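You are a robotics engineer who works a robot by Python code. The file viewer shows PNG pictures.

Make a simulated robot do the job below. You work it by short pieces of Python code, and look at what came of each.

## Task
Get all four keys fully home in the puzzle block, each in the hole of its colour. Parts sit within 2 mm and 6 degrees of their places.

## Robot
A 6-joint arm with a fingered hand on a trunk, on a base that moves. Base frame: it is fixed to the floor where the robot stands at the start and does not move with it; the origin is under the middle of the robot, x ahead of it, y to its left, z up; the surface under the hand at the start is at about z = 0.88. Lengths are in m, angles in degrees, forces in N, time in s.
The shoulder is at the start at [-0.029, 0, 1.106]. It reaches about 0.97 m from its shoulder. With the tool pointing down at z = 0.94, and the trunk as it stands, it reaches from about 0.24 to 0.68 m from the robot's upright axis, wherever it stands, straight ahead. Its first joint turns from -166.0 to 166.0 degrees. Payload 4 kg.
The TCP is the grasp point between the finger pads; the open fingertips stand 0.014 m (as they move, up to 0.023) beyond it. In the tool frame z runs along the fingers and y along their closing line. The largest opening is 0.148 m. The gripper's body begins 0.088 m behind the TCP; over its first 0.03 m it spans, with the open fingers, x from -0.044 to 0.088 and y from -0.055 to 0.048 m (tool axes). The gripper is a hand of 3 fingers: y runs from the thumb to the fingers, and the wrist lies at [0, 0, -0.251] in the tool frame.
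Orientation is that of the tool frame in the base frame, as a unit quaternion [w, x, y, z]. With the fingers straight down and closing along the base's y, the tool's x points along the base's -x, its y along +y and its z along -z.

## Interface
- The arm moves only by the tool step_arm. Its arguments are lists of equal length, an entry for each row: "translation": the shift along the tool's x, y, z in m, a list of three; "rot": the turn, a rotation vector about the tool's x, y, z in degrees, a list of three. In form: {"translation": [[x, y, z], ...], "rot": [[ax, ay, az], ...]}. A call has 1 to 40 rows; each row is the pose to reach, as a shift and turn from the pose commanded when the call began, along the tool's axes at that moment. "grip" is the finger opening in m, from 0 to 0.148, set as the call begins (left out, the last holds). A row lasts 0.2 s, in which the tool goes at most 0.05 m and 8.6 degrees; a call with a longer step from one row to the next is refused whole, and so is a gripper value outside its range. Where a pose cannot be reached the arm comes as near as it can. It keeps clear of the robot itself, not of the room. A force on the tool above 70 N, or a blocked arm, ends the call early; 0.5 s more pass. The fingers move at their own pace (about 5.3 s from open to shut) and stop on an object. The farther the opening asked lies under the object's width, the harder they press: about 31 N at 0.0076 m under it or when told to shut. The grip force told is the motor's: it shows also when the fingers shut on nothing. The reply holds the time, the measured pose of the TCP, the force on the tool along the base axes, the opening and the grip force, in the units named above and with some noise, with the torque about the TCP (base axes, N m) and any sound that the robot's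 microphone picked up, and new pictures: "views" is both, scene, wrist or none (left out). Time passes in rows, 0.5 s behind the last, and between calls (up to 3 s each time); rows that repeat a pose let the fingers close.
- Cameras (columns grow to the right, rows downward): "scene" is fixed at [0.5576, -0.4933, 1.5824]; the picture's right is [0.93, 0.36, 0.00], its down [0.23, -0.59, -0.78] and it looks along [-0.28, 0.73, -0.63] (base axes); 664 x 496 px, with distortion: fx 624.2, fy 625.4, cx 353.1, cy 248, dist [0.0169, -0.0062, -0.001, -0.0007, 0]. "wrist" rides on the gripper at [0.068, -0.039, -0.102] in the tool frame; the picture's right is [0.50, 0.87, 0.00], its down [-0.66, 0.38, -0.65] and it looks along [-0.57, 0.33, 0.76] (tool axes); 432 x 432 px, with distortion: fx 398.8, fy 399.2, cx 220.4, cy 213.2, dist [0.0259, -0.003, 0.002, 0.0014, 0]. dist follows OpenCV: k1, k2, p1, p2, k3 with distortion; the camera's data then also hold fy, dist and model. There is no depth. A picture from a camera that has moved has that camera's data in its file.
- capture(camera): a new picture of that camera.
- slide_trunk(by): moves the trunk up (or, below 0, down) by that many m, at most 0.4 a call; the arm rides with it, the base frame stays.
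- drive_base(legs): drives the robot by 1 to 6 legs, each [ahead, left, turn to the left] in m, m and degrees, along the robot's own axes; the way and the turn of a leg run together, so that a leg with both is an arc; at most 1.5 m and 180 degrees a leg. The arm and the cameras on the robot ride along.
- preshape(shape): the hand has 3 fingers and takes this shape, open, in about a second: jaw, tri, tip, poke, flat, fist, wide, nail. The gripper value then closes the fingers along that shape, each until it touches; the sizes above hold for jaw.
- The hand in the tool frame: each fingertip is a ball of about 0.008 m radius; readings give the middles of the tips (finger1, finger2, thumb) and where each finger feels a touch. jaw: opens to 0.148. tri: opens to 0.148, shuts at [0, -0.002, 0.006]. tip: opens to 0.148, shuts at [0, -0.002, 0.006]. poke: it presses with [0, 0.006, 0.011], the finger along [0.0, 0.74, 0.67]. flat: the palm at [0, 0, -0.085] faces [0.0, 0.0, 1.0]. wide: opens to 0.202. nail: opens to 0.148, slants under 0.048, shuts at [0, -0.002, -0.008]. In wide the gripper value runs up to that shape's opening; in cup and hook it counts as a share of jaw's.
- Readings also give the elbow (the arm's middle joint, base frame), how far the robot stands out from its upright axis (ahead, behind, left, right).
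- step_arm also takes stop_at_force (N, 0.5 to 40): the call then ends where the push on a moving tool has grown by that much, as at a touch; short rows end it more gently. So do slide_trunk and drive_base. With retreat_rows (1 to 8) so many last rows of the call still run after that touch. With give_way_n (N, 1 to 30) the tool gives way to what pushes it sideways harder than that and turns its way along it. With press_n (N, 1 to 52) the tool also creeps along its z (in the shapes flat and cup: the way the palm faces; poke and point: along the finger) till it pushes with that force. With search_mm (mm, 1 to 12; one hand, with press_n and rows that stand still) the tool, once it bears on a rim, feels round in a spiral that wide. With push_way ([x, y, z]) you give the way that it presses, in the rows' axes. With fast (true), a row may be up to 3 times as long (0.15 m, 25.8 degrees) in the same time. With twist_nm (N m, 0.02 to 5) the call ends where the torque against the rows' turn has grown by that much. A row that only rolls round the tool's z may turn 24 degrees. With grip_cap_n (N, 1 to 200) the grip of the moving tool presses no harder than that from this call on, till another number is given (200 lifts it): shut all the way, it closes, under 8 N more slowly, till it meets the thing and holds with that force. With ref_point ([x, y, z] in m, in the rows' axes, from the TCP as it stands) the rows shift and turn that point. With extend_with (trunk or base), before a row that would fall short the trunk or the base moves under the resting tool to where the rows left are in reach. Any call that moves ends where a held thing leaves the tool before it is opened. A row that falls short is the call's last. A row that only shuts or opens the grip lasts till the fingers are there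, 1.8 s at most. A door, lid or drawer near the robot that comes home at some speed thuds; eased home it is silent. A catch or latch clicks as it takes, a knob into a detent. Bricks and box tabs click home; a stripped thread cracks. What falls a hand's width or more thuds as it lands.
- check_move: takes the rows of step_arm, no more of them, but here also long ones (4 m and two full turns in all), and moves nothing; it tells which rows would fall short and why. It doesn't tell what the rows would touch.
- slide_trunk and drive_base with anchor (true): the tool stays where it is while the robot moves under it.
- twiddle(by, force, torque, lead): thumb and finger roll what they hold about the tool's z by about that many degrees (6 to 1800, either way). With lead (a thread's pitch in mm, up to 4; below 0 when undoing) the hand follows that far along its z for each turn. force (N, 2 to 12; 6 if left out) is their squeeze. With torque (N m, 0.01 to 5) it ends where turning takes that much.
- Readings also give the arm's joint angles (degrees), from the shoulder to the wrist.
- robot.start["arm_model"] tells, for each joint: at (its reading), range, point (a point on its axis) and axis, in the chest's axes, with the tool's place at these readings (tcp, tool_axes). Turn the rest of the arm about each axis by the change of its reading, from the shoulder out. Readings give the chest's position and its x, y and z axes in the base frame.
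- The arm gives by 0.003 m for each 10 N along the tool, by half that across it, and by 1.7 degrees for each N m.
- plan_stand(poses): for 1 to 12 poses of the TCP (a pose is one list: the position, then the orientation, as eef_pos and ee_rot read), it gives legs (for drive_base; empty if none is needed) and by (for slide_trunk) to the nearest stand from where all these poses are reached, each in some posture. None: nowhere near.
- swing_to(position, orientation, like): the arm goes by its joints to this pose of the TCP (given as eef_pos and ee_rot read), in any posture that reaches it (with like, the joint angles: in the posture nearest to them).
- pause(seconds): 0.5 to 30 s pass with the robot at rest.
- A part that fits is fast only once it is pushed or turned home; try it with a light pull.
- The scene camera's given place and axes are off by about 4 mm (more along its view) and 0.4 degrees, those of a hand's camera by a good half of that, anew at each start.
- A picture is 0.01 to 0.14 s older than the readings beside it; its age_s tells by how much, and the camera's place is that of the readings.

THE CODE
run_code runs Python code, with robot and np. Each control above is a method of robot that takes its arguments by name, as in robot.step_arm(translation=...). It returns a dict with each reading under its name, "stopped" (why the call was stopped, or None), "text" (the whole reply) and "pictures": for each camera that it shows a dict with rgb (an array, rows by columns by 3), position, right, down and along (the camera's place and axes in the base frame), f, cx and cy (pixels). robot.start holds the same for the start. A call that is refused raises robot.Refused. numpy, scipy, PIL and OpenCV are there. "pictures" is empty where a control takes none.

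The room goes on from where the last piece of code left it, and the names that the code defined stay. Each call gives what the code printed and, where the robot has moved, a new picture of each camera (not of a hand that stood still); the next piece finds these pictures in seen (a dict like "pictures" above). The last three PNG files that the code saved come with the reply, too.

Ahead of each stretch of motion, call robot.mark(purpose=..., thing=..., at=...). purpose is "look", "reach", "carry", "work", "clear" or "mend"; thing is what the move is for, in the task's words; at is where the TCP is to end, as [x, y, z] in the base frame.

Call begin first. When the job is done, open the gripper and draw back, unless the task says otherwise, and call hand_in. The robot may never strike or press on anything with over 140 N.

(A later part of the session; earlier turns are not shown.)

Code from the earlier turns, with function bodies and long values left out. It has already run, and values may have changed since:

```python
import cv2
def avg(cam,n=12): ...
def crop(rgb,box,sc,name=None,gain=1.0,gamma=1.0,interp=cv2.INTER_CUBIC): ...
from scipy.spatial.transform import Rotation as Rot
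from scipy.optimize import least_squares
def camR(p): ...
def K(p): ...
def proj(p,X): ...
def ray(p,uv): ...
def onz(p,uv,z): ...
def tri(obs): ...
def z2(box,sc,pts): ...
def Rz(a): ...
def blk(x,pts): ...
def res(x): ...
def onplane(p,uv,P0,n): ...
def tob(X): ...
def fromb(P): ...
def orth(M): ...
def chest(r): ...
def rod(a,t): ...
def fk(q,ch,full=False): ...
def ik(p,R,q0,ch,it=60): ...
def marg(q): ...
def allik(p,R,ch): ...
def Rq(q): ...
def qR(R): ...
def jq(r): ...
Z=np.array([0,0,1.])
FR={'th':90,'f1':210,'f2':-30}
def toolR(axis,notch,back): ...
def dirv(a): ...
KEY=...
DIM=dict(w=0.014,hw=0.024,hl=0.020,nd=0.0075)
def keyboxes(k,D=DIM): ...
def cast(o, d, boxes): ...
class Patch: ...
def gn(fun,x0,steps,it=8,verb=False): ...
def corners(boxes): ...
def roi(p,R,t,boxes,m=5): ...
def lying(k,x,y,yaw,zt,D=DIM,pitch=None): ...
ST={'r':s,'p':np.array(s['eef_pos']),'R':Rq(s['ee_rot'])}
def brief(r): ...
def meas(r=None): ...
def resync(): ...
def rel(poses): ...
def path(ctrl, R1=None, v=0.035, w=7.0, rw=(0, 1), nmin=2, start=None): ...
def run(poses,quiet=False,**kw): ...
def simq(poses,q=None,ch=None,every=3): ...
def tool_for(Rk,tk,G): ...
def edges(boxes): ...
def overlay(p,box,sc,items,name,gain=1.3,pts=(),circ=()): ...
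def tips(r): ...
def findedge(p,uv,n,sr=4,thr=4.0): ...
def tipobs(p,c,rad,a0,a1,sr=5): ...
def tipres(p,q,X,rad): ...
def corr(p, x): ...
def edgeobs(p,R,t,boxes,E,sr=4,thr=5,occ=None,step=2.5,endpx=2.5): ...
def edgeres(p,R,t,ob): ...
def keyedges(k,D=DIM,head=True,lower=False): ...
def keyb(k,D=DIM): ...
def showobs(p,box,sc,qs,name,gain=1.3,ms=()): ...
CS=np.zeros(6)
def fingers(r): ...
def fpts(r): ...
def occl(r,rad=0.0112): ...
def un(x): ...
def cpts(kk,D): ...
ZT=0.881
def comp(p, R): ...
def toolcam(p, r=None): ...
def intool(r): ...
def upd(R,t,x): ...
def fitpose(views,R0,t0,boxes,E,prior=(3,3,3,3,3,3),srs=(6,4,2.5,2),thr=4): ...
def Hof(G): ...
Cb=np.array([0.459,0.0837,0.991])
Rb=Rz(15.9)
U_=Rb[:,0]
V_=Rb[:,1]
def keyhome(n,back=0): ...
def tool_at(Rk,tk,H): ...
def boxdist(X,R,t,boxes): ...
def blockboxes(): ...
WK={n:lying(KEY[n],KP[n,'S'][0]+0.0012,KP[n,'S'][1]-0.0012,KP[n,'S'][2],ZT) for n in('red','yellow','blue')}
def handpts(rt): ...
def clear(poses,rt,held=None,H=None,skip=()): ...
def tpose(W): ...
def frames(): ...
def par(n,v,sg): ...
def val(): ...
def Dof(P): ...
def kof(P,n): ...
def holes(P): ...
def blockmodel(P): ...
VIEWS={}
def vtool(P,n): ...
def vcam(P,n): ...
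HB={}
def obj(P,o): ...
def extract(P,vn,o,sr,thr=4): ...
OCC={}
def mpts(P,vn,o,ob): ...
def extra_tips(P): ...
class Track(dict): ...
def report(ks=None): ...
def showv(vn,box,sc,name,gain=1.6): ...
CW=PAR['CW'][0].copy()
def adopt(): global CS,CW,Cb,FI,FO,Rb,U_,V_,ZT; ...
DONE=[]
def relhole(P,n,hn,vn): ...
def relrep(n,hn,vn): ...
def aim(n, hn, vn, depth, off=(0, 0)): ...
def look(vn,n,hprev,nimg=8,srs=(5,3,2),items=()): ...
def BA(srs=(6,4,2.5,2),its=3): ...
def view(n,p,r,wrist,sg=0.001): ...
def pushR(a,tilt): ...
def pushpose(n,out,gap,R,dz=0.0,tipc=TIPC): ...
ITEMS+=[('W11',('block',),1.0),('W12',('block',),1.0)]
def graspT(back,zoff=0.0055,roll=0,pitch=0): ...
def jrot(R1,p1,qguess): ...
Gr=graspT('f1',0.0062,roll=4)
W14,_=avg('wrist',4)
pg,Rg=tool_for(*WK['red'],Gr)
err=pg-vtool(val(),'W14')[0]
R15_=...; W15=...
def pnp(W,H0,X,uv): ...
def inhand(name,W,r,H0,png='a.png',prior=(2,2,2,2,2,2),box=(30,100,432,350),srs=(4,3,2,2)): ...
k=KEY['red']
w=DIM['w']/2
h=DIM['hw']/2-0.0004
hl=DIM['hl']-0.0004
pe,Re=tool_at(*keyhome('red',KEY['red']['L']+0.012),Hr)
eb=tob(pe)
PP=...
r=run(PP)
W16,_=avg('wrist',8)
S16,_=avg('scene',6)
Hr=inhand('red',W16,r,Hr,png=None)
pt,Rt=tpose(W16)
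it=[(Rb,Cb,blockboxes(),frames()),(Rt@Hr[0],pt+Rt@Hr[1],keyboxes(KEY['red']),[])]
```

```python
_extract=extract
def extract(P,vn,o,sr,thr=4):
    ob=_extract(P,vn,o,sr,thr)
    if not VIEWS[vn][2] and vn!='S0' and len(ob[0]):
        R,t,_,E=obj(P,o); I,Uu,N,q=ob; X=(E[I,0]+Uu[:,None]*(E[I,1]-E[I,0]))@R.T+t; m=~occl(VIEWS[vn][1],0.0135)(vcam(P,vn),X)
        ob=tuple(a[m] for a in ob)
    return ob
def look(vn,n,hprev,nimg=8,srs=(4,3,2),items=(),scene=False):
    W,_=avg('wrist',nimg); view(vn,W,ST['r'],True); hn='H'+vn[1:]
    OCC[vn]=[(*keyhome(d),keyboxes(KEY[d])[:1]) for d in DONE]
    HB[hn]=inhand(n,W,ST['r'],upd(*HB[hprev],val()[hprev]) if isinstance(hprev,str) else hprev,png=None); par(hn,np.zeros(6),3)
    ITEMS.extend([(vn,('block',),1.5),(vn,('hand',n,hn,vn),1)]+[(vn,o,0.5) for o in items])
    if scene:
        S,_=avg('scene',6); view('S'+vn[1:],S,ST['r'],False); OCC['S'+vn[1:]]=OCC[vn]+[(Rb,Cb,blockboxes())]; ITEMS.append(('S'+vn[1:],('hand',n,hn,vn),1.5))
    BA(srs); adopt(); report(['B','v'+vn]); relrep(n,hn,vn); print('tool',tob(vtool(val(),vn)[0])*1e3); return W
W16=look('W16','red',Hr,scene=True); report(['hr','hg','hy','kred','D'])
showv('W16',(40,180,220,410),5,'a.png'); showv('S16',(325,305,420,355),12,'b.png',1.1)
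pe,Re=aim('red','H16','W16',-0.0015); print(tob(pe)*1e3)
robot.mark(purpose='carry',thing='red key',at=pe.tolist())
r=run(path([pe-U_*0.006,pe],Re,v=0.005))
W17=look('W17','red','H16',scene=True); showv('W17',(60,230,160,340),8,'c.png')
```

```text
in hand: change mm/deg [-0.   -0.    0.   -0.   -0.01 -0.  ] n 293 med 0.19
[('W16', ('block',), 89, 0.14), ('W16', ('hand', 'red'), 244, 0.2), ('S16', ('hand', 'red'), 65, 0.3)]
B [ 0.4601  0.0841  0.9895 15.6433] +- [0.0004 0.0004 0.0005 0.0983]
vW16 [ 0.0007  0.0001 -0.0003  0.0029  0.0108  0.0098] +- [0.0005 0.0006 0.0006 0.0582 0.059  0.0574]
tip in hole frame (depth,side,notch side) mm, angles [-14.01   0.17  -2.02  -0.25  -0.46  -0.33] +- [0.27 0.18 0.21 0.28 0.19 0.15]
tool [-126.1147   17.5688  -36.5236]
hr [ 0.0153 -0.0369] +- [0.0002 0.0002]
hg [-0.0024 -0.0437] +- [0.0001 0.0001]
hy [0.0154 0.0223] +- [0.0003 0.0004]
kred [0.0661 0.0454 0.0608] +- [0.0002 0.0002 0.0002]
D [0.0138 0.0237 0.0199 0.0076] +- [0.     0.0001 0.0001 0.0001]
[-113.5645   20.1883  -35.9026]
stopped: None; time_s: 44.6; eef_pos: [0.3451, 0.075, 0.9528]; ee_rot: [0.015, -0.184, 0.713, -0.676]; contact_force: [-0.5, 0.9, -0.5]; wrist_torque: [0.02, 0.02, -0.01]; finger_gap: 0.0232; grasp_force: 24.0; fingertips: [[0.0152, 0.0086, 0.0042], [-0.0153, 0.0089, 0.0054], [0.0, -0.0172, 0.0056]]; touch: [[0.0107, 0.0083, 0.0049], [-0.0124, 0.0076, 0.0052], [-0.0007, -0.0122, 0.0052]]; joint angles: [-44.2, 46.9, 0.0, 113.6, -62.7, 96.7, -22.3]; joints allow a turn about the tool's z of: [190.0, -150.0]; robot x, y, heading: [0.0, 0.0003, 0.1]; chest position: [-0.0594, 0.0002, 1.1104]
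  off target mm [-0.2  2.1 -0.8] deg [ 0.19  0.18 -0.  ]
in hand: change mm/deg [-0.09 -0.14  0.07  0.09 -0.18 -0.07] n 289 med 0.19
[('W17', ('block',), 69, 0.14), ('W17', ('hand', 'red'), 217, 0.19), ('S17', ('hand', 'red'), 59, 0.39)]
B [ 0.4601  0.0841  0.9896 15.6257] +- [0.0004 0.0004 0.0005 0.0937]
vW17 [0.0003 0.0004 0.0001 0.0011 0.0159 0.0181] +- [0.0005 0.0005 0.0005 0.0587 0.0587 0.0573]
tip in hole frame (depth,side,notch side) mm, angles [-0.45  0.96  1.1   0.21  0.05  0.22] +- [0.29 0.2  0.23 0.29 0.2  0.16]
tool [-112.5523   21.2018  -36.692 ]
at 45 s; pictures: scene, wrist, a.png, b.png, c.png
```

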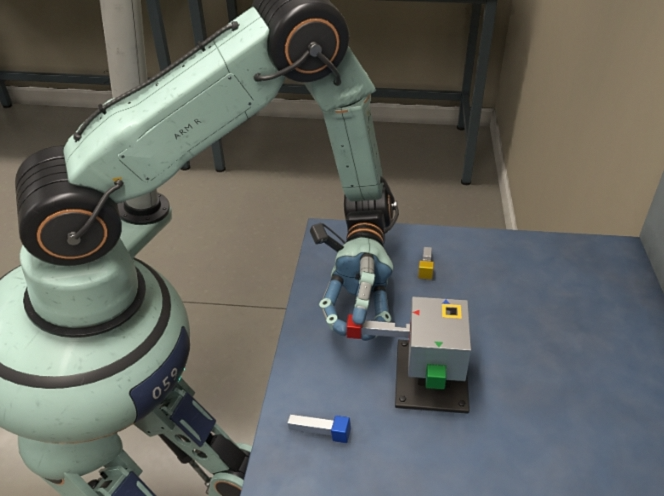

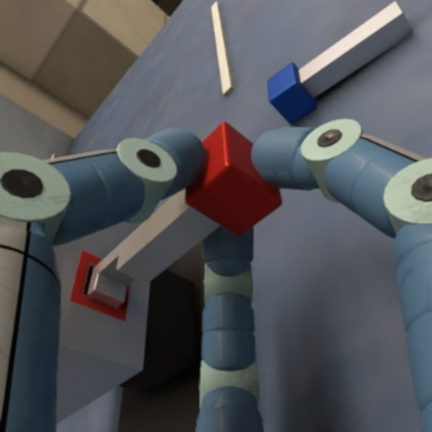

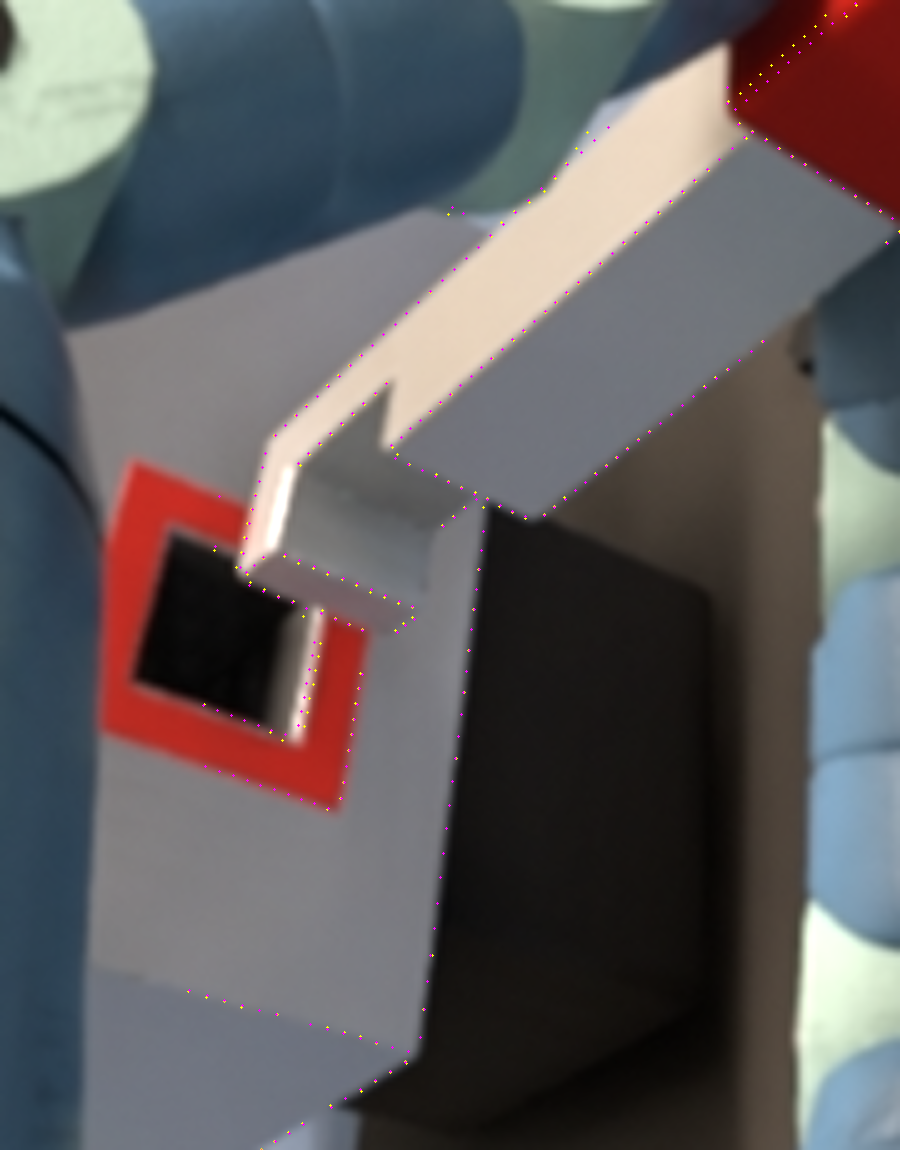

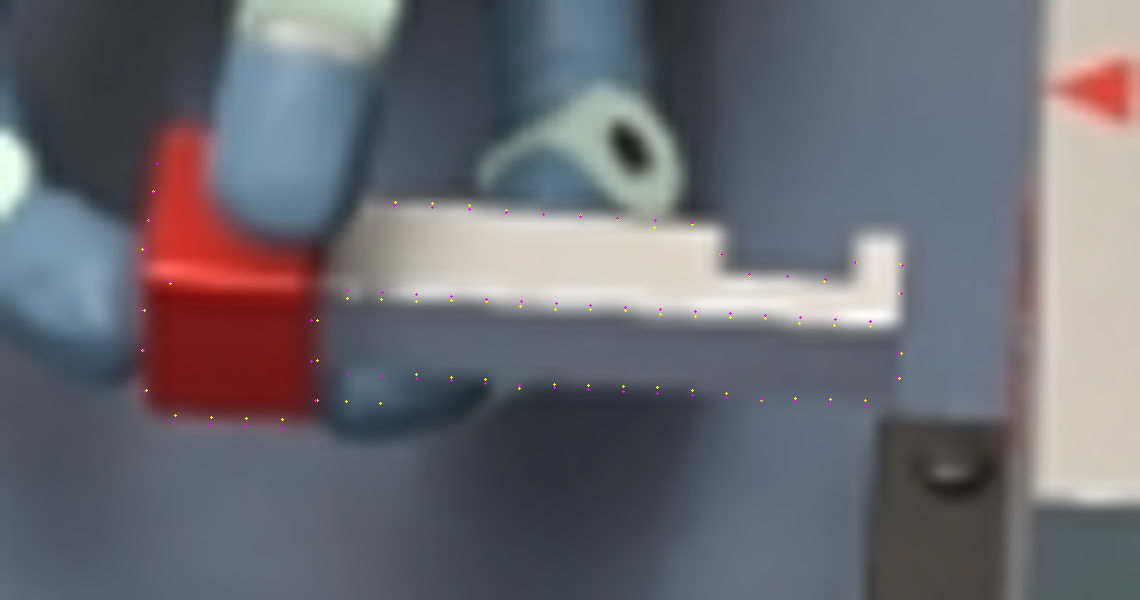

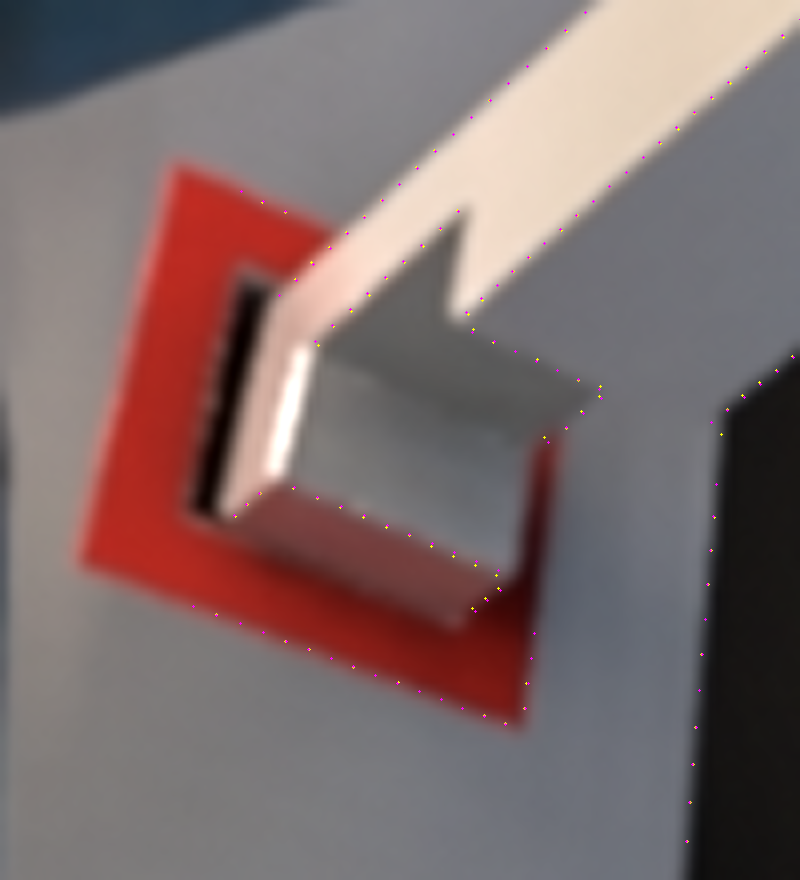

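```python
MASK=np.zeros((432,432),np.uint8)
for pl in ([(0,145),(50,155),(112,143),(135,132),(185,122),(207,145),(200,175),(160,205),(145,226),(120,228),(62,250),(64,290),(62,432),(0,432)],
 [(248,140),(270,122),(335,112),(365,122),(432,152),(432,432),(410,432),(396,300),(390,240),(335,205),(305,194),(270,190),(250,170)],[(198,238),(258,238),(260,380),(266,432),(192,432),(196,380)]):
    cv2.fillPoly(MASK,[np.array(pl,np.int32)],1)
_occl=occl
def occl(r,rad=0.0112):
    g=_occl(r,rad)
    if not(0.021<r['finger_gap']<0.026): return g
    def f(p,X):
        if p['f']>500: return g(p,X)
        uv=np.clip(np.round(proj(p,X)).astype(int),0,431); return MASK[uv[:,1],uv[:,0]]>0
    return f
BA((2.5,2)); adopt(); e=relrep('red','H17','W17'); report(['hr','F']); relrep('green','H9','W9'); relrep('green','H10','W10')
def nudge(n,d,steps=(0.5,0.9,1,1),**kw):
    Rk,_=keyhome(n); p0=ST['p'].copy(); return run([(p0+Rk@np.array(d)*1e-3*a,ST['R']) for a in steps],**kw)
robot.mark(purpose='carry',thing='red key',at=ST['p'].tolist())
r=nudge('red',[0,-e[1],-e[2]])
W18=look('W18','red','H17',scene=True); showv('W18',(60,230,160,340),8,'c.png')
```

```text
[('W17', ('block',), 102, 0.11), ('W17', ('hand', 'red'), 231, 0.21), ('S17', ('hand', 'red'), 60, 0.37)]
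tip in hole frame (depth,side,notch side) mm, angles [-0.55  0.84  1.13  0.22 -0.05  0.17] +- [0.28 0.16 0.22 0.28 0.19 0.16]
hr [ 0.0153 -0.0368] +- [0.0001 0.0001]
F [0.0148 0.0249] +- [0.0001 0.0001]
tip in hole frame (depth,side,notch side) mm, angles [ 0.82 -0.11  0.26 -0.47 -0.56 -0.17] +- [0.35 0.18 0.28 0.25 0.17 0.13]
tip in hole frame (depth,side,notch side) mm, angles [36.93  0.13 -0.06  0.16 -0.28  0.57] +- [0.34 0.34 0.59 0.27 0.32 0.21]
stopped: None; time_s: 45.5; eef_pos: [0.347, 0.0727, 0.9526]; ee_rot: [0.016, -0.185, 0.713, -0.676]; contact_force: [0.0, -0.1, -1.7]; wrist_torque: [-0.01, 0.01, 0.0]; finger_gap: 0.0232; grasp_force: 24.0; fingertips: [[0.0152, 0.0086, 0.0042], [-0.0153, 0.0089, 0.0054], [0.0, -0.0172, 0.0056]]; touch: [[0.0101, 0.0085, 0.0042], [-0.0124, 0.0082, 0.005], [-0.0012, -0.0118, 0.005]]; joint angles: [-44.1, 46.8, 0.0, 113.7, -62.8, 96.6, -22.2]; joints allow a turn about the tool's z of: [190.0, -150.0]; robot x, y, heading: [0.0, 0.0003, 0.1]; chest position: [-0.0594, 0.0002, 1.1104]
  off target mm [ 1.4  0.9 -1.9] deg [0.21 0.17 0.15]
in hand: change mm/deg [-0.07 -0.07  0.06  0.07 -0.1  -0.05] n 295 med 0.17
[('W18', ('block',), 107, 0.12), ('W18', ('hand', 'red'), 230, 0.18), ('S18', ('hand', 'red'), 59, 0.32)]
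B [ 0.4601  0.0841  0.9894 15.5496] +- [0.0004 0.0003 0.0004 0.0867]
vW18 [-0.0002 -0.0008  0.0005  0.0007  0.0227  0.0242] +- [0.0004 0.0004 0.0004 0.0576 0.0577 0.055 ]
tip in hole frame (depth,side,notch side) mm, angles [-0.41  0.99  0.08  0.16 -0.14  0.14] +- [0.28 0.15 0.22 0.28 0.19 0.15]
tool [-112.6193   20.2006  -36.7147]
at 46 s; pictures: scene, wrist, c.png
```

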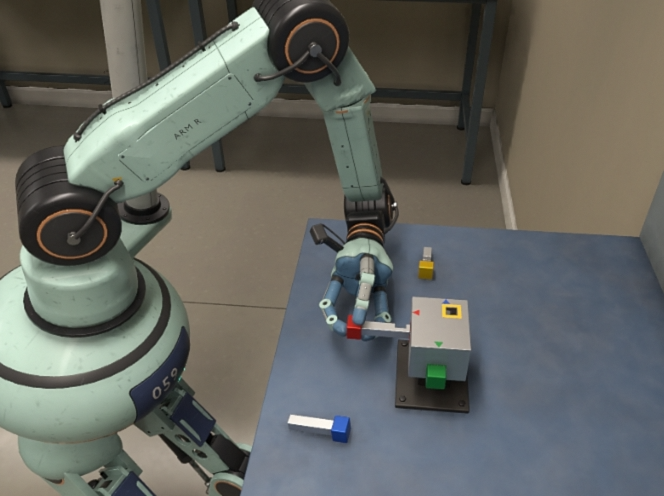

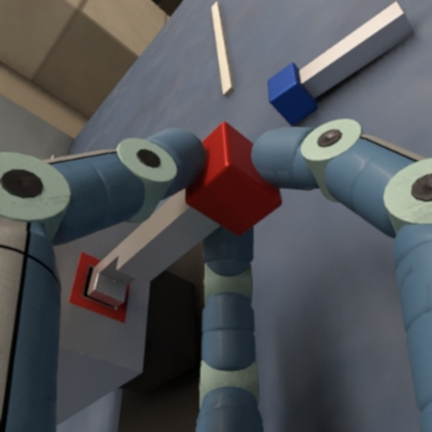

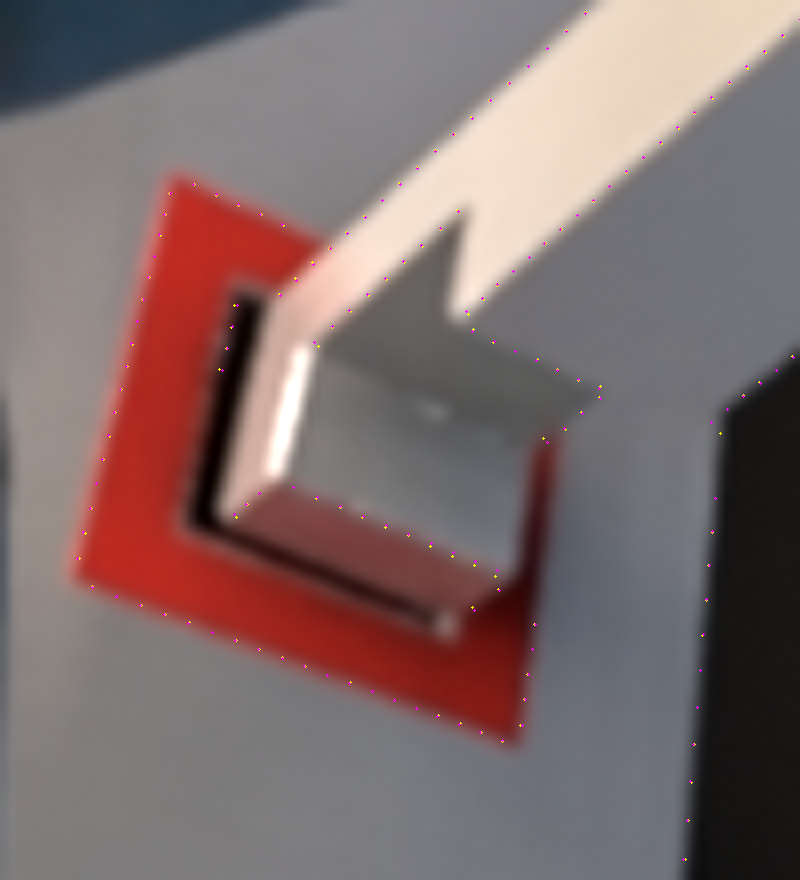

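```python
def steps(n,L,**kw):
    Rk,_=keyhome(n); p0=ST['p'].copy(); PP=[(p0+Rk@np.array(d)*1e-3,ST['R']) for d in L]
    robot.mark(purpose='work',thing=n+' key',at=PP[-1][0].tolist()); return run(PP,**kw)
r=steps('red',[(0,-0.6,0),(0,-0.95,0),(0.2,-0.95,0),(0.8,-0.95,0),(1.6,-0.95,0)])
W19=look('W19','red','H18',scene=True); showv('W19',(60,230,160,340),8,'c.png')
```

```text
stopped: None; time_s: 46.8; eef_pos: [0.3476, 0.0732, 0.9549]; ee_rot: [0.016, -0.185, 0.713, -0.676]; contact_force: [-0.5, -1.0, -0.3]; wrist_torque: [-0.01, 0.0, -0.01]; finger_gap: 0.0229; grasp_force: 24.0; fingertips: [[0.0152, 0.0086, 0.0042], [-0.0166, 0.0097, 0.0047], [0.0, -0.0172, 0.0056]]; touch: [[0.0098, 0.0078, 0.0052], [-0.012, 0.0079, 0.0052], [-0.0012, -0.0118, 0.005]]; joint angles: [-44.0, 46.6, 0.0, 113.7, -63.0, 96.7, -22.5]; joints allow a turn about the tool's z of: [190.0, -150.0]; robot x, y, heading: [0.0, 0.0003, 0.1]; chest position: [-0.0594, 0.0002, 1.1104]
  off target mm [ 0.5  0.9 -0.5] deg [0.21 0.17 0.15]
in hand: change mm/deg [-0.13 -0.03  0.01  0.5  -0.27  0.32] n 293 med 0.21
[('W19', ('block',), 110, 0.08), ('W19', ('hand', 'red'), 223, 0.19), ('S19', ('hand', 'red'), 62, 0.34)]
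B [ 0.4601  0.0841  0.9894 15.5386] +- [0.0004 0.0003 0.0004 0.0827]
vW19 [ 0.0007  0.0003 -0.0003  0.0003  0.0211  0.0189] +- [0.0004 0.0004 0.0004 0.0577 0.0574 0.0542]
tip in hole frame (depth,side,notch side) mm, angles [ 0.39 -0.1  -0.83  0.65 -0.03  0.62] +- [0.28 0.16 0.21 0.28 0.18 0.15]
tool [-111.8616   19.4864  -34.9516]
at 47 s; pictures: scene, wrist, c.png
```

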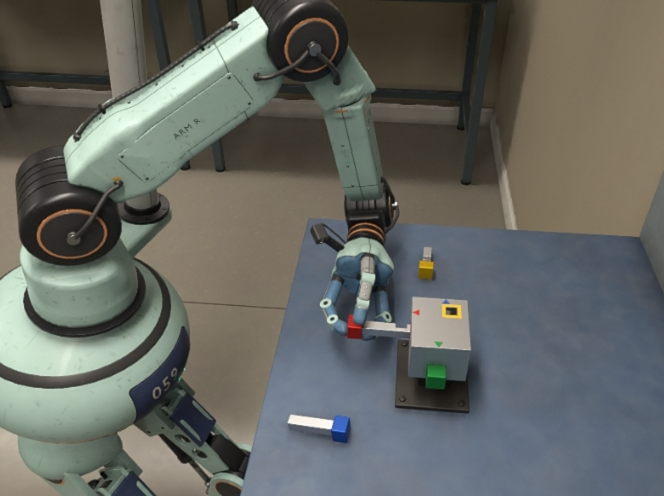

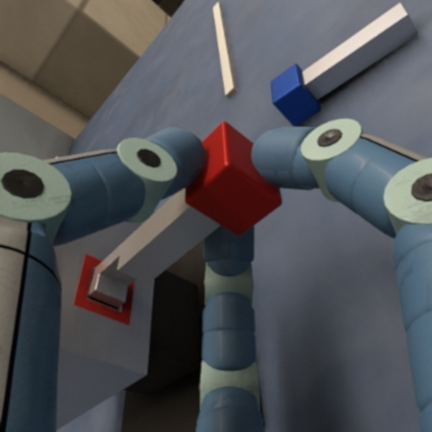

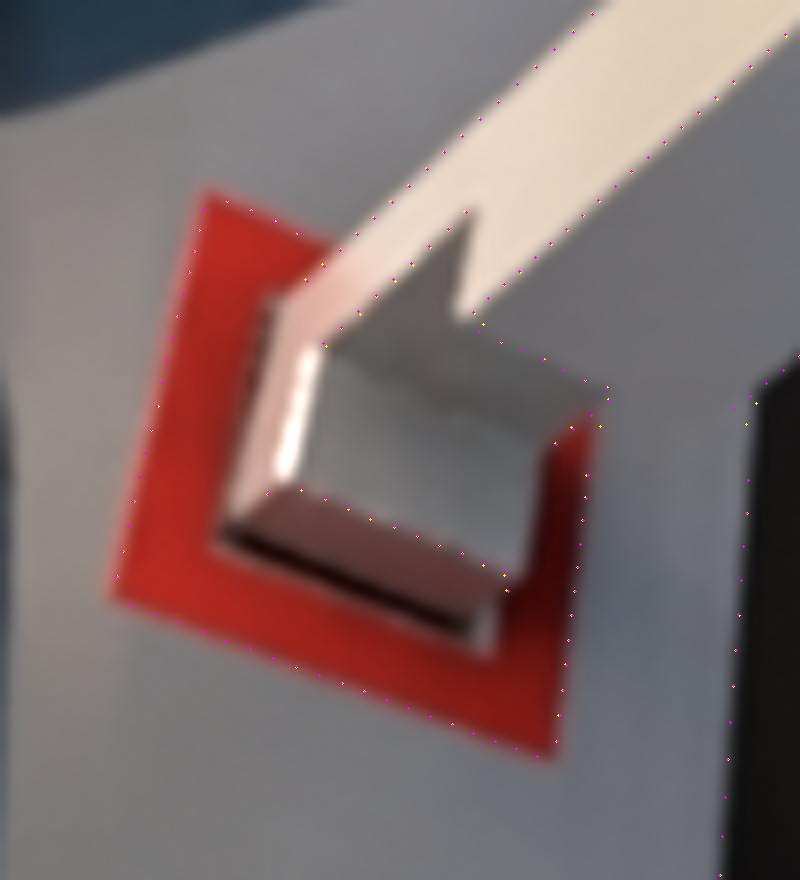

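```python
def jac(r):
    pp,RR,pts,axs=fk(jq(r),chest(r),True); return np.r_[np.cross(axs,pp-pts).T,axs.T]
def dq(r,dp,dr=np.zeros(3)): return np.degrees(np.linalg.solve(jac(r),np.r_[dp,dr]))
Rk,_=keyhome('red'); P=val()
def seen_d(a,b):
    pa,Ra=vtool(P,a); pb_,Rb_=vtool(P,b); return pb_-pa,Rot.from_matrix(Rb_@Ra.T).as_rotvec()
for a,b,c in(('W17','W18',Rk@np.array([0,-0.84,-1.13])*1e-3),('W18','W19',Rk@np.array([1.6,-0.95,0])*1e-3),('W8','W9',(-U_*0.95+V_*2)*1e-3),('W6','W7',(U_*1.5-Z*0.4)*1e-3)):
    rr=VIEWS[b][1]; print(a,b,'cmd',dq(rr,c).round(3),'seen',dq(rr,*seen_d(a,b)).round(3),'read',jq(rr)-jq(VIEWS[a][1]))
rr=VIEWS['W17'][1]; print('16-17',dq(rr,*seen_d('W16','W17')).round(3),'over',dq(rr,Rb@np.array([1.0,1.0,-0.8])*1e-3,np.radians([0.19,0.18,0])).round(3))
J=jac(ST['r']); tipv=Rk[:,0]*0.074; print((Rk.T@(J[:3]+np.cross(J[3:].T,tipv).T))*np.radians(0.1)*1e3)
```

```text
W17 W18 cmd [ 0.115 -0.165  0.16  -0.111 -0.032 -0.022] seen [ 0.119  0.038  0.118 -0.204 -0.031  0.156] read [ 0.1 -0.1  0.1 -0.1 -0.1  0.1]
W18 W19 cmd [ 0.083 -0.075 -0.217 -0.11   0.108 -0.275] seen [ 0.114 -0.314  0.018 -0.064 -0.013 -0.297] read [ 0.1 -0.2  0.  -0.2  0.1 -0.3]
W8 W9 cmd [-0.175 -0.202  0.364 -0.033 -0.168  0.189] seen [-0.069 -0.135  0.21  -0.047 -0.041  0.042] read [-0.1 -0.2  0.3 -0.1 -0.1  0.1]
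W6 W7 cmd [-0.062  0.209 -0.303 -0.018  0.091  0.076] seen [-0.056  0.179 -0.275 -0.009  0.132 -0.078] read [-0.1  0.2 -0.2 -0.1  0.1  0.1]
16-17 [ 0.487  0.438 -2.86  -0.183  0.587 -2.623] over [-0.042  0.045 -0.255  0.065 -0.118 -0.298]
[[-0.0638 -0.2258 -0.5005 -0.429  -0.0703  0.    ]
 [ 0.024   0.6726  0.1152  0.0954 -0.4292 -0.1287]
 [-0.8246 -0.0416 -0.2541 -0.1211 -0.0572 -0.0108]]
at 47 s; pictures: none, as the robot has not moved
```

```python
r=steps('red',[(0,0.1,0.5),(0,0.25,1.0),(0,0.3,1.45),(0.2,0.3,1.45)])
W20=look('W20','red','H19',scene=True); showv('W20',(60,230,160,340),8,'c.png')
```

```text
stopped: None; time_s: 47.7; eef_pos: [0.3467, 0.0742, 0.9555]; ee_rot: [0.015, -0.184, 0.713, -0.676]; contact_force: [1.0, 0.1, 0.2]; wrist_torque: [-0.01, 0.02, -0.05]; finger_gap: 0.0229; grasp_force: 23.9; fingertips: [[0.0152, 0.0086, 0.0042], [-0.0166, 0.0097, 0.0047], [0.0, -0.0172, 0.0056]]; touch: [[0.0099, 0.008, 0.0048], [-0.012, 0.0079, 0.0052], [-0.0015, -0.0118, 0.0055]]; joint angles: [-44.2, 46.7, 0.0, 113.5, -62.8, 96.8, -22.5]; joints allow a turn about the tool's z of: [190.0, -150.0]; robot x, y, heading: [0.0, 0.0003, 0.1]; chest position: [-0.0594, 0.0002, 1.1104]
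  off target mm [-0.2  0.5  0.4] deg [ 0.19  0.18 -0.  ]
in hand: change mm/deg [-0.08 -0.06  0.02  0.11 -0.01 -0.06] n 293 med 0.16
[('W20', ('block',), 110, 0.07), ('W20', ('hand', 'red'), 222, 0.18), ('S20', ('hand', 'red'), 62, 0.34)]
B [ 0.4601  0.084   0.9895 15.5258] +- [0.0003 0.0003 0.0004 0.0798]
vW20 [0.0004 0.0004 0.0001 0.0061 0.0173 0.0195] +- [0.0004 0.0004 0.0004 0.0576 0.0573 0.054 ]
tip in hole frame (depth,side,notch side) mm, angles [ 0.5  -0.07  0.58  0.63  0.13  0.63] +- [0.27 0.16 0.21 0.27 0.18 0.15]
tool [-111.7884   21.1063  -34.964 ]
at 48 s; pictures: scene, wrist, c.png
```

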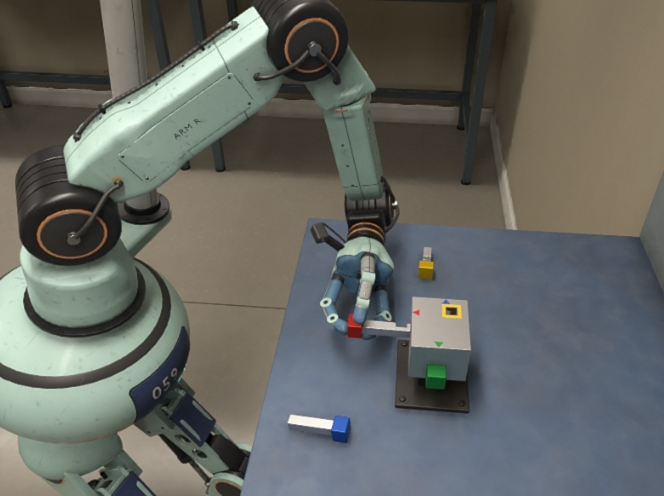

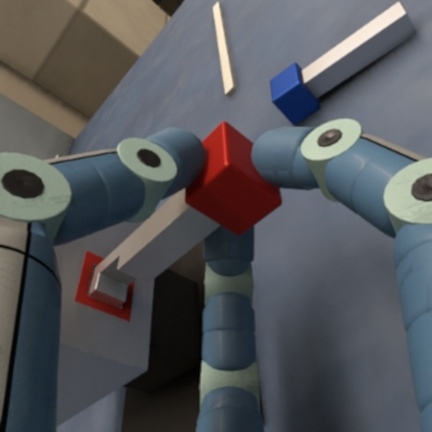

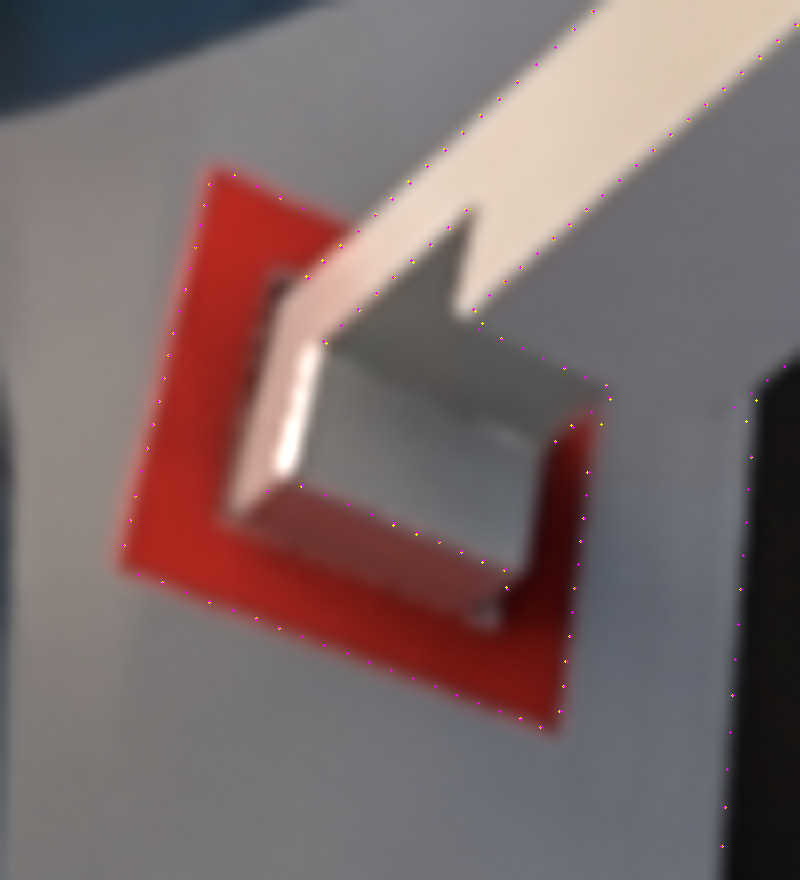

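```python
for d in(0.026,0.029): clear([tool_at(*keyhome('red',KEY['red']['L']-d),Hr)],0.027,skip=('red',))
r=steps('red',[(0.7,0.05,-0.2),(1.8,0.1,-0.4),(4,0.2,-0.6),(8,0.2,-0.7),(13,0.2,-0.8),(18,0.2,-0.8),(22,0.2,-0.8),(25.5,0.2,-0.8),(27.5,0.2,-0.8)],stop_at_force=5)
W21=look('W21','red','H20',scene=True); showv('W21',(60,170,220,330),6,'c.png')
```

```text
clearance mm,row,pt {'hand-block': (5.5, 0, 52), 'hand-yellow': (42.5, 0, 118), 'hand-green': (36.7, 0, 51), 'hand-table': (30.2, 0, 59)}
clearance mm,row,pt {'hand-block': (2.7, 0, 52), 'hand-yellow': (40.7, 0, 118), 'hand-green': (33.9, 0, 51), 'hand-table': (30.2, 0, 59)}
stopped: None; time_s: 49.8; eef_pos: [0.3731, 0.0806, 0.9533]; ee_rot: [0.015, -0.184, 0.712, -0.677]; contact_force: [0.7, -0.4, 0.3]; wrist_torque: [0.0, 0.02, -0.03]; finger_gap: 0.0233; grasp_force: 23.6; fingertips: [[0.0152, 0.0086, 0.0042], [-0.0158, 0.0084, 0.0056], [0.0, -0.0172, 0.0056]]; touch: [[0.0104, 0.0082, 0.0045], [-0.0118, 0.0085, 0.0048], [-0.0014, -0.0127, 0.0053]]; joint angles: [-42.5, 48.0, 0.0, 108.8, -64.8, 97.8, -25.8]; joints allow a turn about the tool's z of: [190.0, -140.0]; robot x, y, heading: [0.0, 0.0003, 0.1]; chest position: [-0.0594, 0.0002, 1.1104]
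  off target mm [-0.6  0.3 -1.6] deg [0.03 0.16 0.01]
in hand: change mm/deg [-0.17 -0.1   0.08  0.39 -0.12 -0.21] n 228 med 0.13
[('W21', ('block',), 148, 0.14), ('W21', ('hand', 'red'), 162, 0.2), ('S21', ('hand', 'red'), 40, 0.3)]
B [ 0.4601  0.0841  0.9893 15.6002] +- [0.0003 0.0003 0.0004 0.0719]
vW21 [-0.0005 -0.0004  0.0004  0.0082  0.0304 -0.0261] +- [0.0003 0.0004 0.0003 0.0533 0.0555 0.0509]
tip in hole frame (depth,side,notch side) mm, angles [27.4   0.24 -0.05  0.75  0.02  0.32] +- [0.26 0.27 0.39 0.31 0.33 0.23]
tool [-84.8325  20.1422 -35.7798]
at 50 s; pictures: scene, wrist, c.png
```

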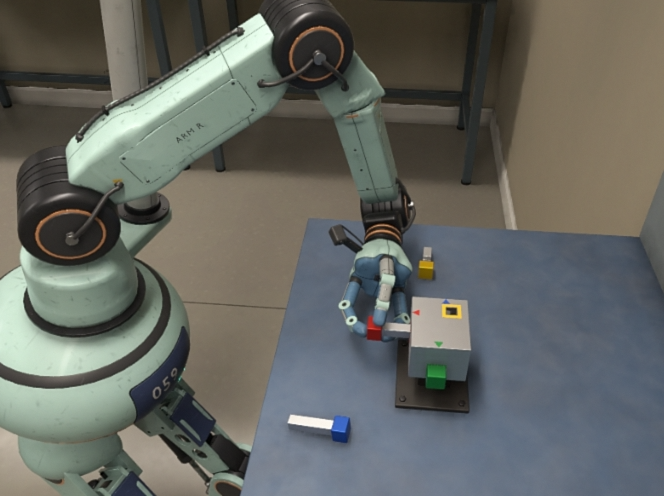

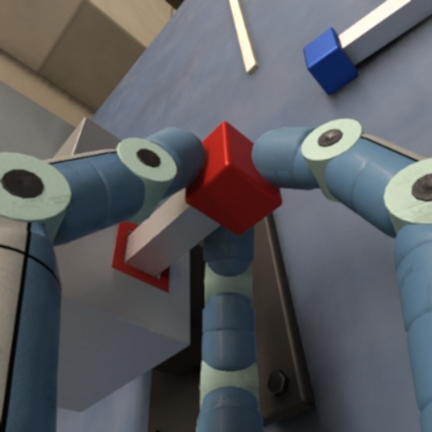

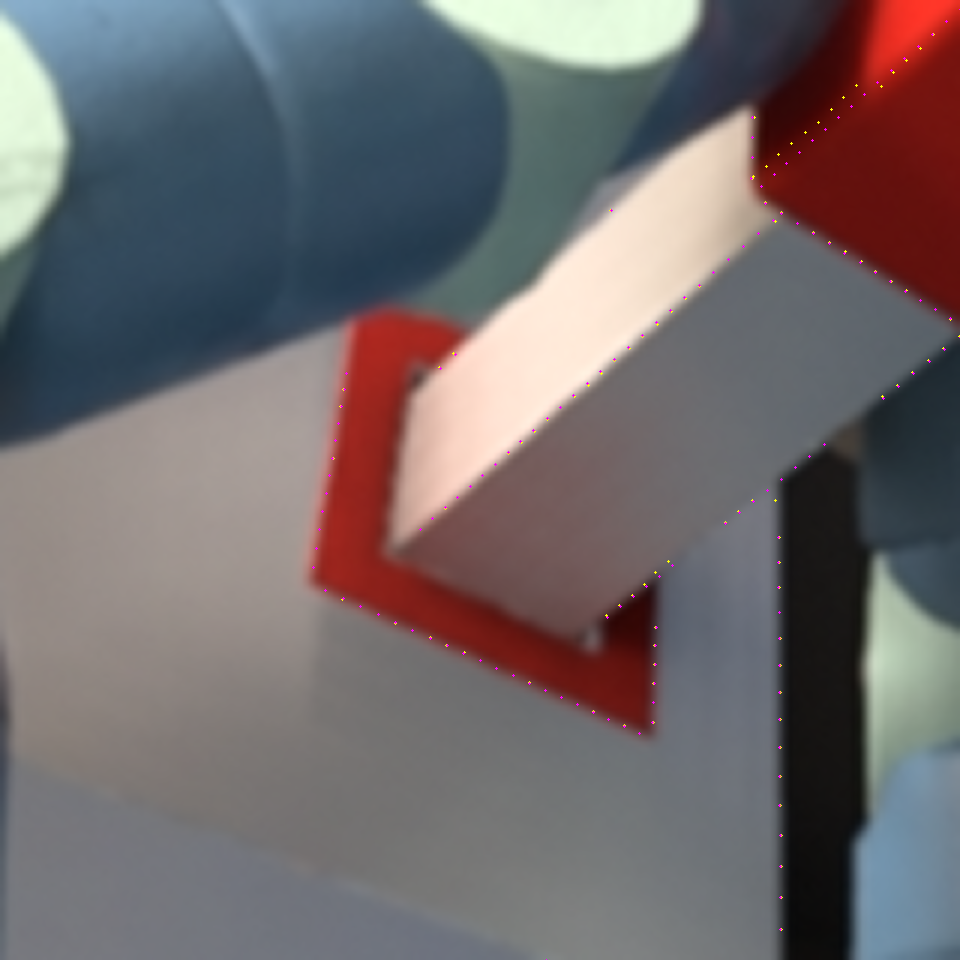

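```python
out=KEY['red']['L']-relhole(val(),'red','H21','W21')[0]*1e-3; WK['red']=keyhome('red',out); WK['red']=(WK['red'][0],WK['red'][1]-Z*0.002)
ST['p'],ST['R']=vtool(val(),'W21'); p0,R0=ST['p'].copy(),ST['R'].copy()
def pushR2(a,up,tilt,back):
    z=a*np.sin(np.radians(tilt))-up*np.cos(np.radians(tilt)); f=a*np.cos(np.radians(tilt))+up*np.sin(np.radians(tilt)); return np.c_[f,np.cross(z,f),z]@Rz(-FR[back])
upv=lambda a:V_*np.cos(np.radians(a))+Z*np.sin(np.radians(a))
Rp=pushR2(U_,upv(15),35,'f1'); Rmid=pushR2(U_,upv(7),14,'f1'); TC1=dirv(210)*0.004+[0,0,0.0065]
pm_=p0-U_*0.036-Z*0.003+V_*0.002
PA=[(p0,R0)]+path([p0-U_*0.003-Z*0.006,p0-U_*0.018-Z*0.005,pm_],Rmid,v=0.012,w=6)
pb=pushpose('red',out,0.008,Rp,-0.002,TC1)+V_*0.0012
PB=path([pm_-U_*0.002,pb],Rp,v=0.012,w=5,start=PA[-1],nmin=7)
print(tob(pm_),tob(pb)); clear(PA,0.029); clear(PB[:3],0.024); clear(PB[2:5],0.016); clear(PB,0.008); simq(PA+PB); print(robot.check_move(**rel(PA+PB))['text'])
sv=WK['red']; WK['red']=keyhome('red',0); clear([(pushpose('red',0,0.0,Rp,0.0,TC1),Rp)],0.008); WK['red']=sv
CH=chest(ST['r'])
for b in('th','f1'):
    Gy=graspT(b,0.0075,pitch=-15); pg,Rg=tool_for(*WK['yellow'],Gy)
    for rt in(0.028,0.0183):
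        T=np.array([dirv(a)*rt+[0,0,.006] for a in(30,150,270)]); print((T@Gy[0].T+Gy[1]).ravel(),(T@Rg.T+pg)[:,2]-ZT-0.008)
    print(b,'pick',allik(pg,Rg,CH)); PS=[]
    for d in(-0.012,0.018):
        p,R=tool_at(*keyhome('yellow',KEY['yellow']['L']-d),Hof(Gy)); PS.append([*p,*qR(R)]); clear([(p,R)],0.018,skip=('yellow','red')); clear([(p,R)],0.027,skip=('yellow','red'))
        for sh in([0,0,0],[-0.06,0,0],[0,0,0.058],[0,0,-0.1],[-0.03,-0.15,0]): print('  ',d,sh,allik(p,R,(CH[0]+sh,CH[1])))
    print(robot.plan_stand(poses=[[float(x) for x in q] for q in PS])['text'])
```

```text
[-0.1208  0.0221 -0.0388] [-0.1194  0.0191 -0.038 ]
clearance mm,row,pt {'hand-block': (3.8, 0, 52), 'hand-red': (2.3, 0, 36), 'hand-yellow': (42.9, 0, 118), 'hand-green': (35.0, 0, 51), 'hand-table': (19.4, 5, 59)}
clearance mm,row,pt {'hand-block': (51.4, 0, 55), 'hand-red': (6.3, 0, 72), 'hand-table': (22.1, 0, 59)}
clearance mm,row,pt {'hand-red': (6.2, 2, 36), 'hand-table': (28.0, 0, 59)}
clearance mm,row,pt {'hand-block': (56.6, 0, 59), 'hand-red': (8.1, 0, 79), 'hand-table': (28.4, 0, 59)}
0 [0.373 0.081 0.953] [-42.  48. 109. -65.  98. -26.] dq 0 e 0.0
3 [0.363 0.078 0.949] [-44.  47. 115. -68.  95. -29.] dq 3 e 0.0
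6 [0.341 0.073 0.95 ] [-48.  44. 124. -72.  91. -31.] dq 2 e 0.0
9 [0.337 0.073 0.951] [-49.  42. 129. -76.  89. -28.] dq 2 e 0.0
12 [0.339 0.071 0.951] [-50.  39. 140. -88.  85. -19.] dq 5 e 0.0
14 [0.34  0.07  0.951] [-49.  38. 143. -93.  85. -15.] dq 2 e 0.0
margin 4.118866335850186
every row is in reach
fingertips at the last pose, as now bent (base frame): [[0.333, 0.055, 0.948], [0.349, 0.079, 0.937], [0.351, 0.07, 0.966]]
clearance mm,row,pt {'hand-block': (20.0, 0, 84), 'hand-red': (0.3, 0, 72), 'hand-green': (48.4, 0, 48), 'hand-table': (38.0, 0, 59)}
[-0.0014  0.0261  0.0031  0.0123 -0.0203  0.0068 -0.0334 -0.0094 -0.0054] [0.0071 0.0094 0.0019]
[-0.0035  0.0166  0.0026  0.0054 -0.0137  0.005  -0.0244 -0.0066 -0.003 ] [0.0068 0.0083 0.0033]
th pick [(array([ -31.,   28.,  105., -173.,  -37.,   85.]), -9), (array([-31.,  28., 105.,   7.,  37., -95.]), 42)]
clearance mm,row,pt {'hand-block': (36.9, 0, 58)}
clearance mm,row,pt {'hand-block': (34.3, 0, 48)}
   -0.012 [0, 0, 0] [(array([-10.,   9., 150.,  -6., -62., 163.]), -3), (array([-10.,   9., 150., 174.,  62., -17.]), -10)]
   -0.012 [-0.06, 0, 0] [(array([ -8.,  13., 140.,  -9., -56., 165.]), 7), (array([ -8.,  13., 140., 171.,  56., -15.]), -7)]
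   -0.012 [0, 0, 0.058] [(array([-10.,  22., 149.,  -6., -74., 162.]), -2), (array([-10.,  22., 149., 174.,  74., -18.]), -10)]
   -0.012 [0, 0, -0.1] [(array([-10., -10., 146.,  -8., -39., 166.]), 1), (array([-10., -10., 146., 173.,  39., -14.]), -9)]
   -0.012 [-0.03, -0.15, 0] [(array([ -34.,   17.,  135., -157.,   57.,  -30.]), 7), (array([-34.,  17., 135.,  23., -57., 150.]), 12)]
clearance mm,row,pt {'hand-block': (8.1, 0, 53), 'hand-green': (46.7, 0, 48)}
clearance mm,row,pt {'hand-block': (5.2, 0, 48), 'hand-green': (43.4, 0, 48)}
   0.018 [0, 0, 0] [(array([-10.,  15., 150.,  -6., -69., 162.]), -3), (array([-10.,  15., 150., 174.,  69., -18.]), -10)]
   0.018 [-0.06, 0, 0] [(array([ -8.,  19., 140.,  -8., -62., 164.]), 7), (array([ -8.,  19., 140., 172.,  62., -16.]), -8)]
   0.018 [0, 0, 0.058] [(array([ -9.,  28., 148.,  -6., -80., 161.]), -1), (array([ -9.,  28., 148., 174.,  80., -19.]), -10)]
   0.018 [0, 0, -0.1] [(array([-10.,  -5., 147.,  -7., -46., 165.]), 0), (array([-10.,  -5., 147., 173.,  46., -15.]), -9)]
   0.018 [-0.03, -0.15, 0] [(array([ -34.,   22.,  135., -158.,   61.,  -28.]), 6), (array([-34.,  22., 135.,  21., -61., 152.]), 12)]
legs: []
by: -0.1
[-0.0334  0.0094 -0.0054  0.0123  0.0203  0.0068 -0.0014 -0.0261  0.0031] [0.0019 0.0094 0.0071]
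[-0.0244  0.0066 -0.003   0.0054  0.0137  0.005  -0.0035 -0.0166  0.0026] [0.0033 0.0083 0.0068]
f1 pick [(array([ -31.,   28.,  105., -173.,  -37.,   -1.]), -9), (array([-31.,  28., 105.,   7.,  37., 179.]), -7)]
clearance mm,row,pt {'hand-block': (35.4, 0, 59)}
clearance mm,row,pt {'hand-block': (32.8, 0, 57)}
   -0.012 [0, 0, 0] [(array([ -9.,   9., 150.,  -7., -62.,  77.]), -3), (array([  -9.,    9.,  150.,  173.,   62., -103.]), -9)]
   -0.012 [-0.06, 0, 0] [(array([ -8.,  13., 139.,  -9., -56.,  79.]), 8), (array([  -8.,   13.,  139.,  171.,   56., -101.]), -7)]
   -0.012 [0, 0, 0.058] [(array([ -9.,  22., 149.,  -6., -74.,  76.]), -2), (array([  -9.,   22.,  149.,  174.,   74., -104.]), -10)]
   -0.012 [0, 0, -0.1] [(array([-10., -10., 146.,  -8., -39.,  81.]), 1), (array([-10., -10., 146., 172.,  39., -99.]), -8)]
   -0.012 [-0.03, -0.15, 0] [(array([-34.,  17., 135.,  23., -57.,  64.]), 12), (array([ -34.,   17.,  135., -157.,   57., -116.]), 7)]
clearance mm,row,pt {'hand-block': (5.6, 0, 58), 'hand-green': (45.4, 0, 50)}
clearance mm,row,pt {'hand-block': (2.9, 0, 57), 'hand-green': (40.9, 0, 48)}
   0.018 [0, 0, 0] [(array([ -9.,  15., 150.,  -6., -68.,  76.]), -3), (array([  -9.,   15.,  150.,  174.,   68., -104.]), -10)]
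   0.018 [-0.06, 0, 0] [(array([ -7.,  19., 140.,  -9., -62.,  78.]), 7), (array([  -7.,   19.,  140.,  171.,   62., -102.]), -7)]
   0.018 [0, 0, 0.058] [(array([ -9.,  28., 148.,  -6., -80.,  75.]), -1), (array([  -9.,   28.,  148.,  174.,   80., -105.]), -10)]
   0.018 [0, 0, -0.1] [(array([-10.,  -5., 147.,  -8., -46.,  79.]), 0), (array([ -10.,   -5.,  147.,  172.,   46., -101.]), -8)]
   0.018 [-0.03, -0.15, 0] [(array([-34.,  22., 135.,  21., -61.,  66.]), 12), (array([ -34.,   22.,  135., -159.,   61., -114.]), 5)]
legs: []
by: -0.1
at 50 s; pictures: scene, wrist
```

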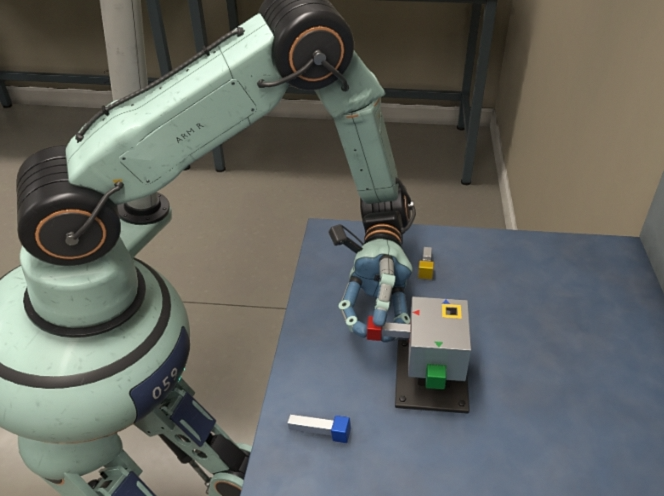

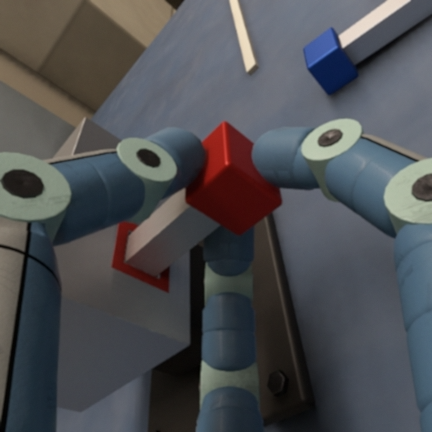

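```python
Rp=pushR2(U_,upv(12),32,'f1'); pb=pushpose('red',out,0.008,Rp,-0.002,TC1)+V_*0.0012
PB=path([pm_-U_*0.002,pb],Rp,v=0.012,w=5,start=PA[-1],nmin=7)
robot.mark(purpose='clear',thing='red key',at=pm_.tolist())
r=run(PA,grip=0.042)
robot.mark(purpose='reach',thing='red key',at=pb.tolist())
r=run(PB,grip=0.0)
W22,_=avg('wrist',6); S22,_=avg('scene',4); R22_=r
it=[(Rb,Cb,blockboxes(),frames()),(*keyhome('red',out),keyboxes(KEY['red']),[])]
overlay(corr(W22,CW),(0,100,332,400),3,it,'a.png',gain=1.5)
overlay(corr(S22,CS),(320,290,440,370),9,it,'b.png',gain=1.2,circ=[(x,0.008) for x in tips(r)])
print('tips in block frame',tob(np.array(r['fingertips'])@tpose(W22)[1].T+tpose(W22)[0])*1e3)
```

```text
stopped: None; time_s: 52.4; eef_pos: [0.3389, 0.0729, 0.9513]; ee_rot: [-0.007, 0.362, -0.656, 0.663]; contact_force: [0.0, -0.2, 0.2]; wrist_torque: [0.03, 0.02, -0.01]; finger_gap: 0.0444; grasp_force: 0.0; fingertips: [[0.0252, 0.0135, 0.0064], [-0.0259, 0.0151, 0.006], [0.0, -0.0291, 0.0049]]; joint angles: [-47.9, 43.5, 0.0, 125.1, -72.0, 90.8, -31.6]; joints allow a turn about the tool's z of: [200.0, -140.0]; robot x, y, heading: [0.0, 0.0003, 0.1]; chest position: [-0.0595, 0.0002, 1.1104]
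  off target mm [ 1.1 -0.1  0.8] deg [ 0.18  0.09 -0.21]
stopped: None; time_s: 54.3; eef_pos: [0.341, 0.0715, 0.9508]; ee_rot: [-0.137, 0.45, -0.62, 0.628]; contact_force: [0.0, -0.5, 0.1]; wrist_torque: [0.01, 0.02, 0.0]; finger_gap: 0.0001; grasp_force: 1.8; fingertips: [[0.0072, 0.0036, 0.0065], [-0.0083, 0.003, 0.0068], [-0.0004, -0.0079, 0.0066]]; joint angles: [-49.8, 39.8, 0.0, 139.8, -89.1, 86.3, -18.4]; joints allow a turn about the tool's z of: [190.0, -150.0]; robot x, y, heading: [0.0, 0.0003, 0.1]; chest position: [-0.0596, 0.0002, 1.1104]
  off target mm [ 1.   0.6 -0.3] deg [-0.17 -0.05  0.12]
tips in block frame [[-122.6465   10.898   -39.2305]
 [-110.8713   19.2544  -44.9064]
 [-112.1203   15.963   -31.9116]]
at 54 s; pictures: scene, wrist, a.png, b.png
```

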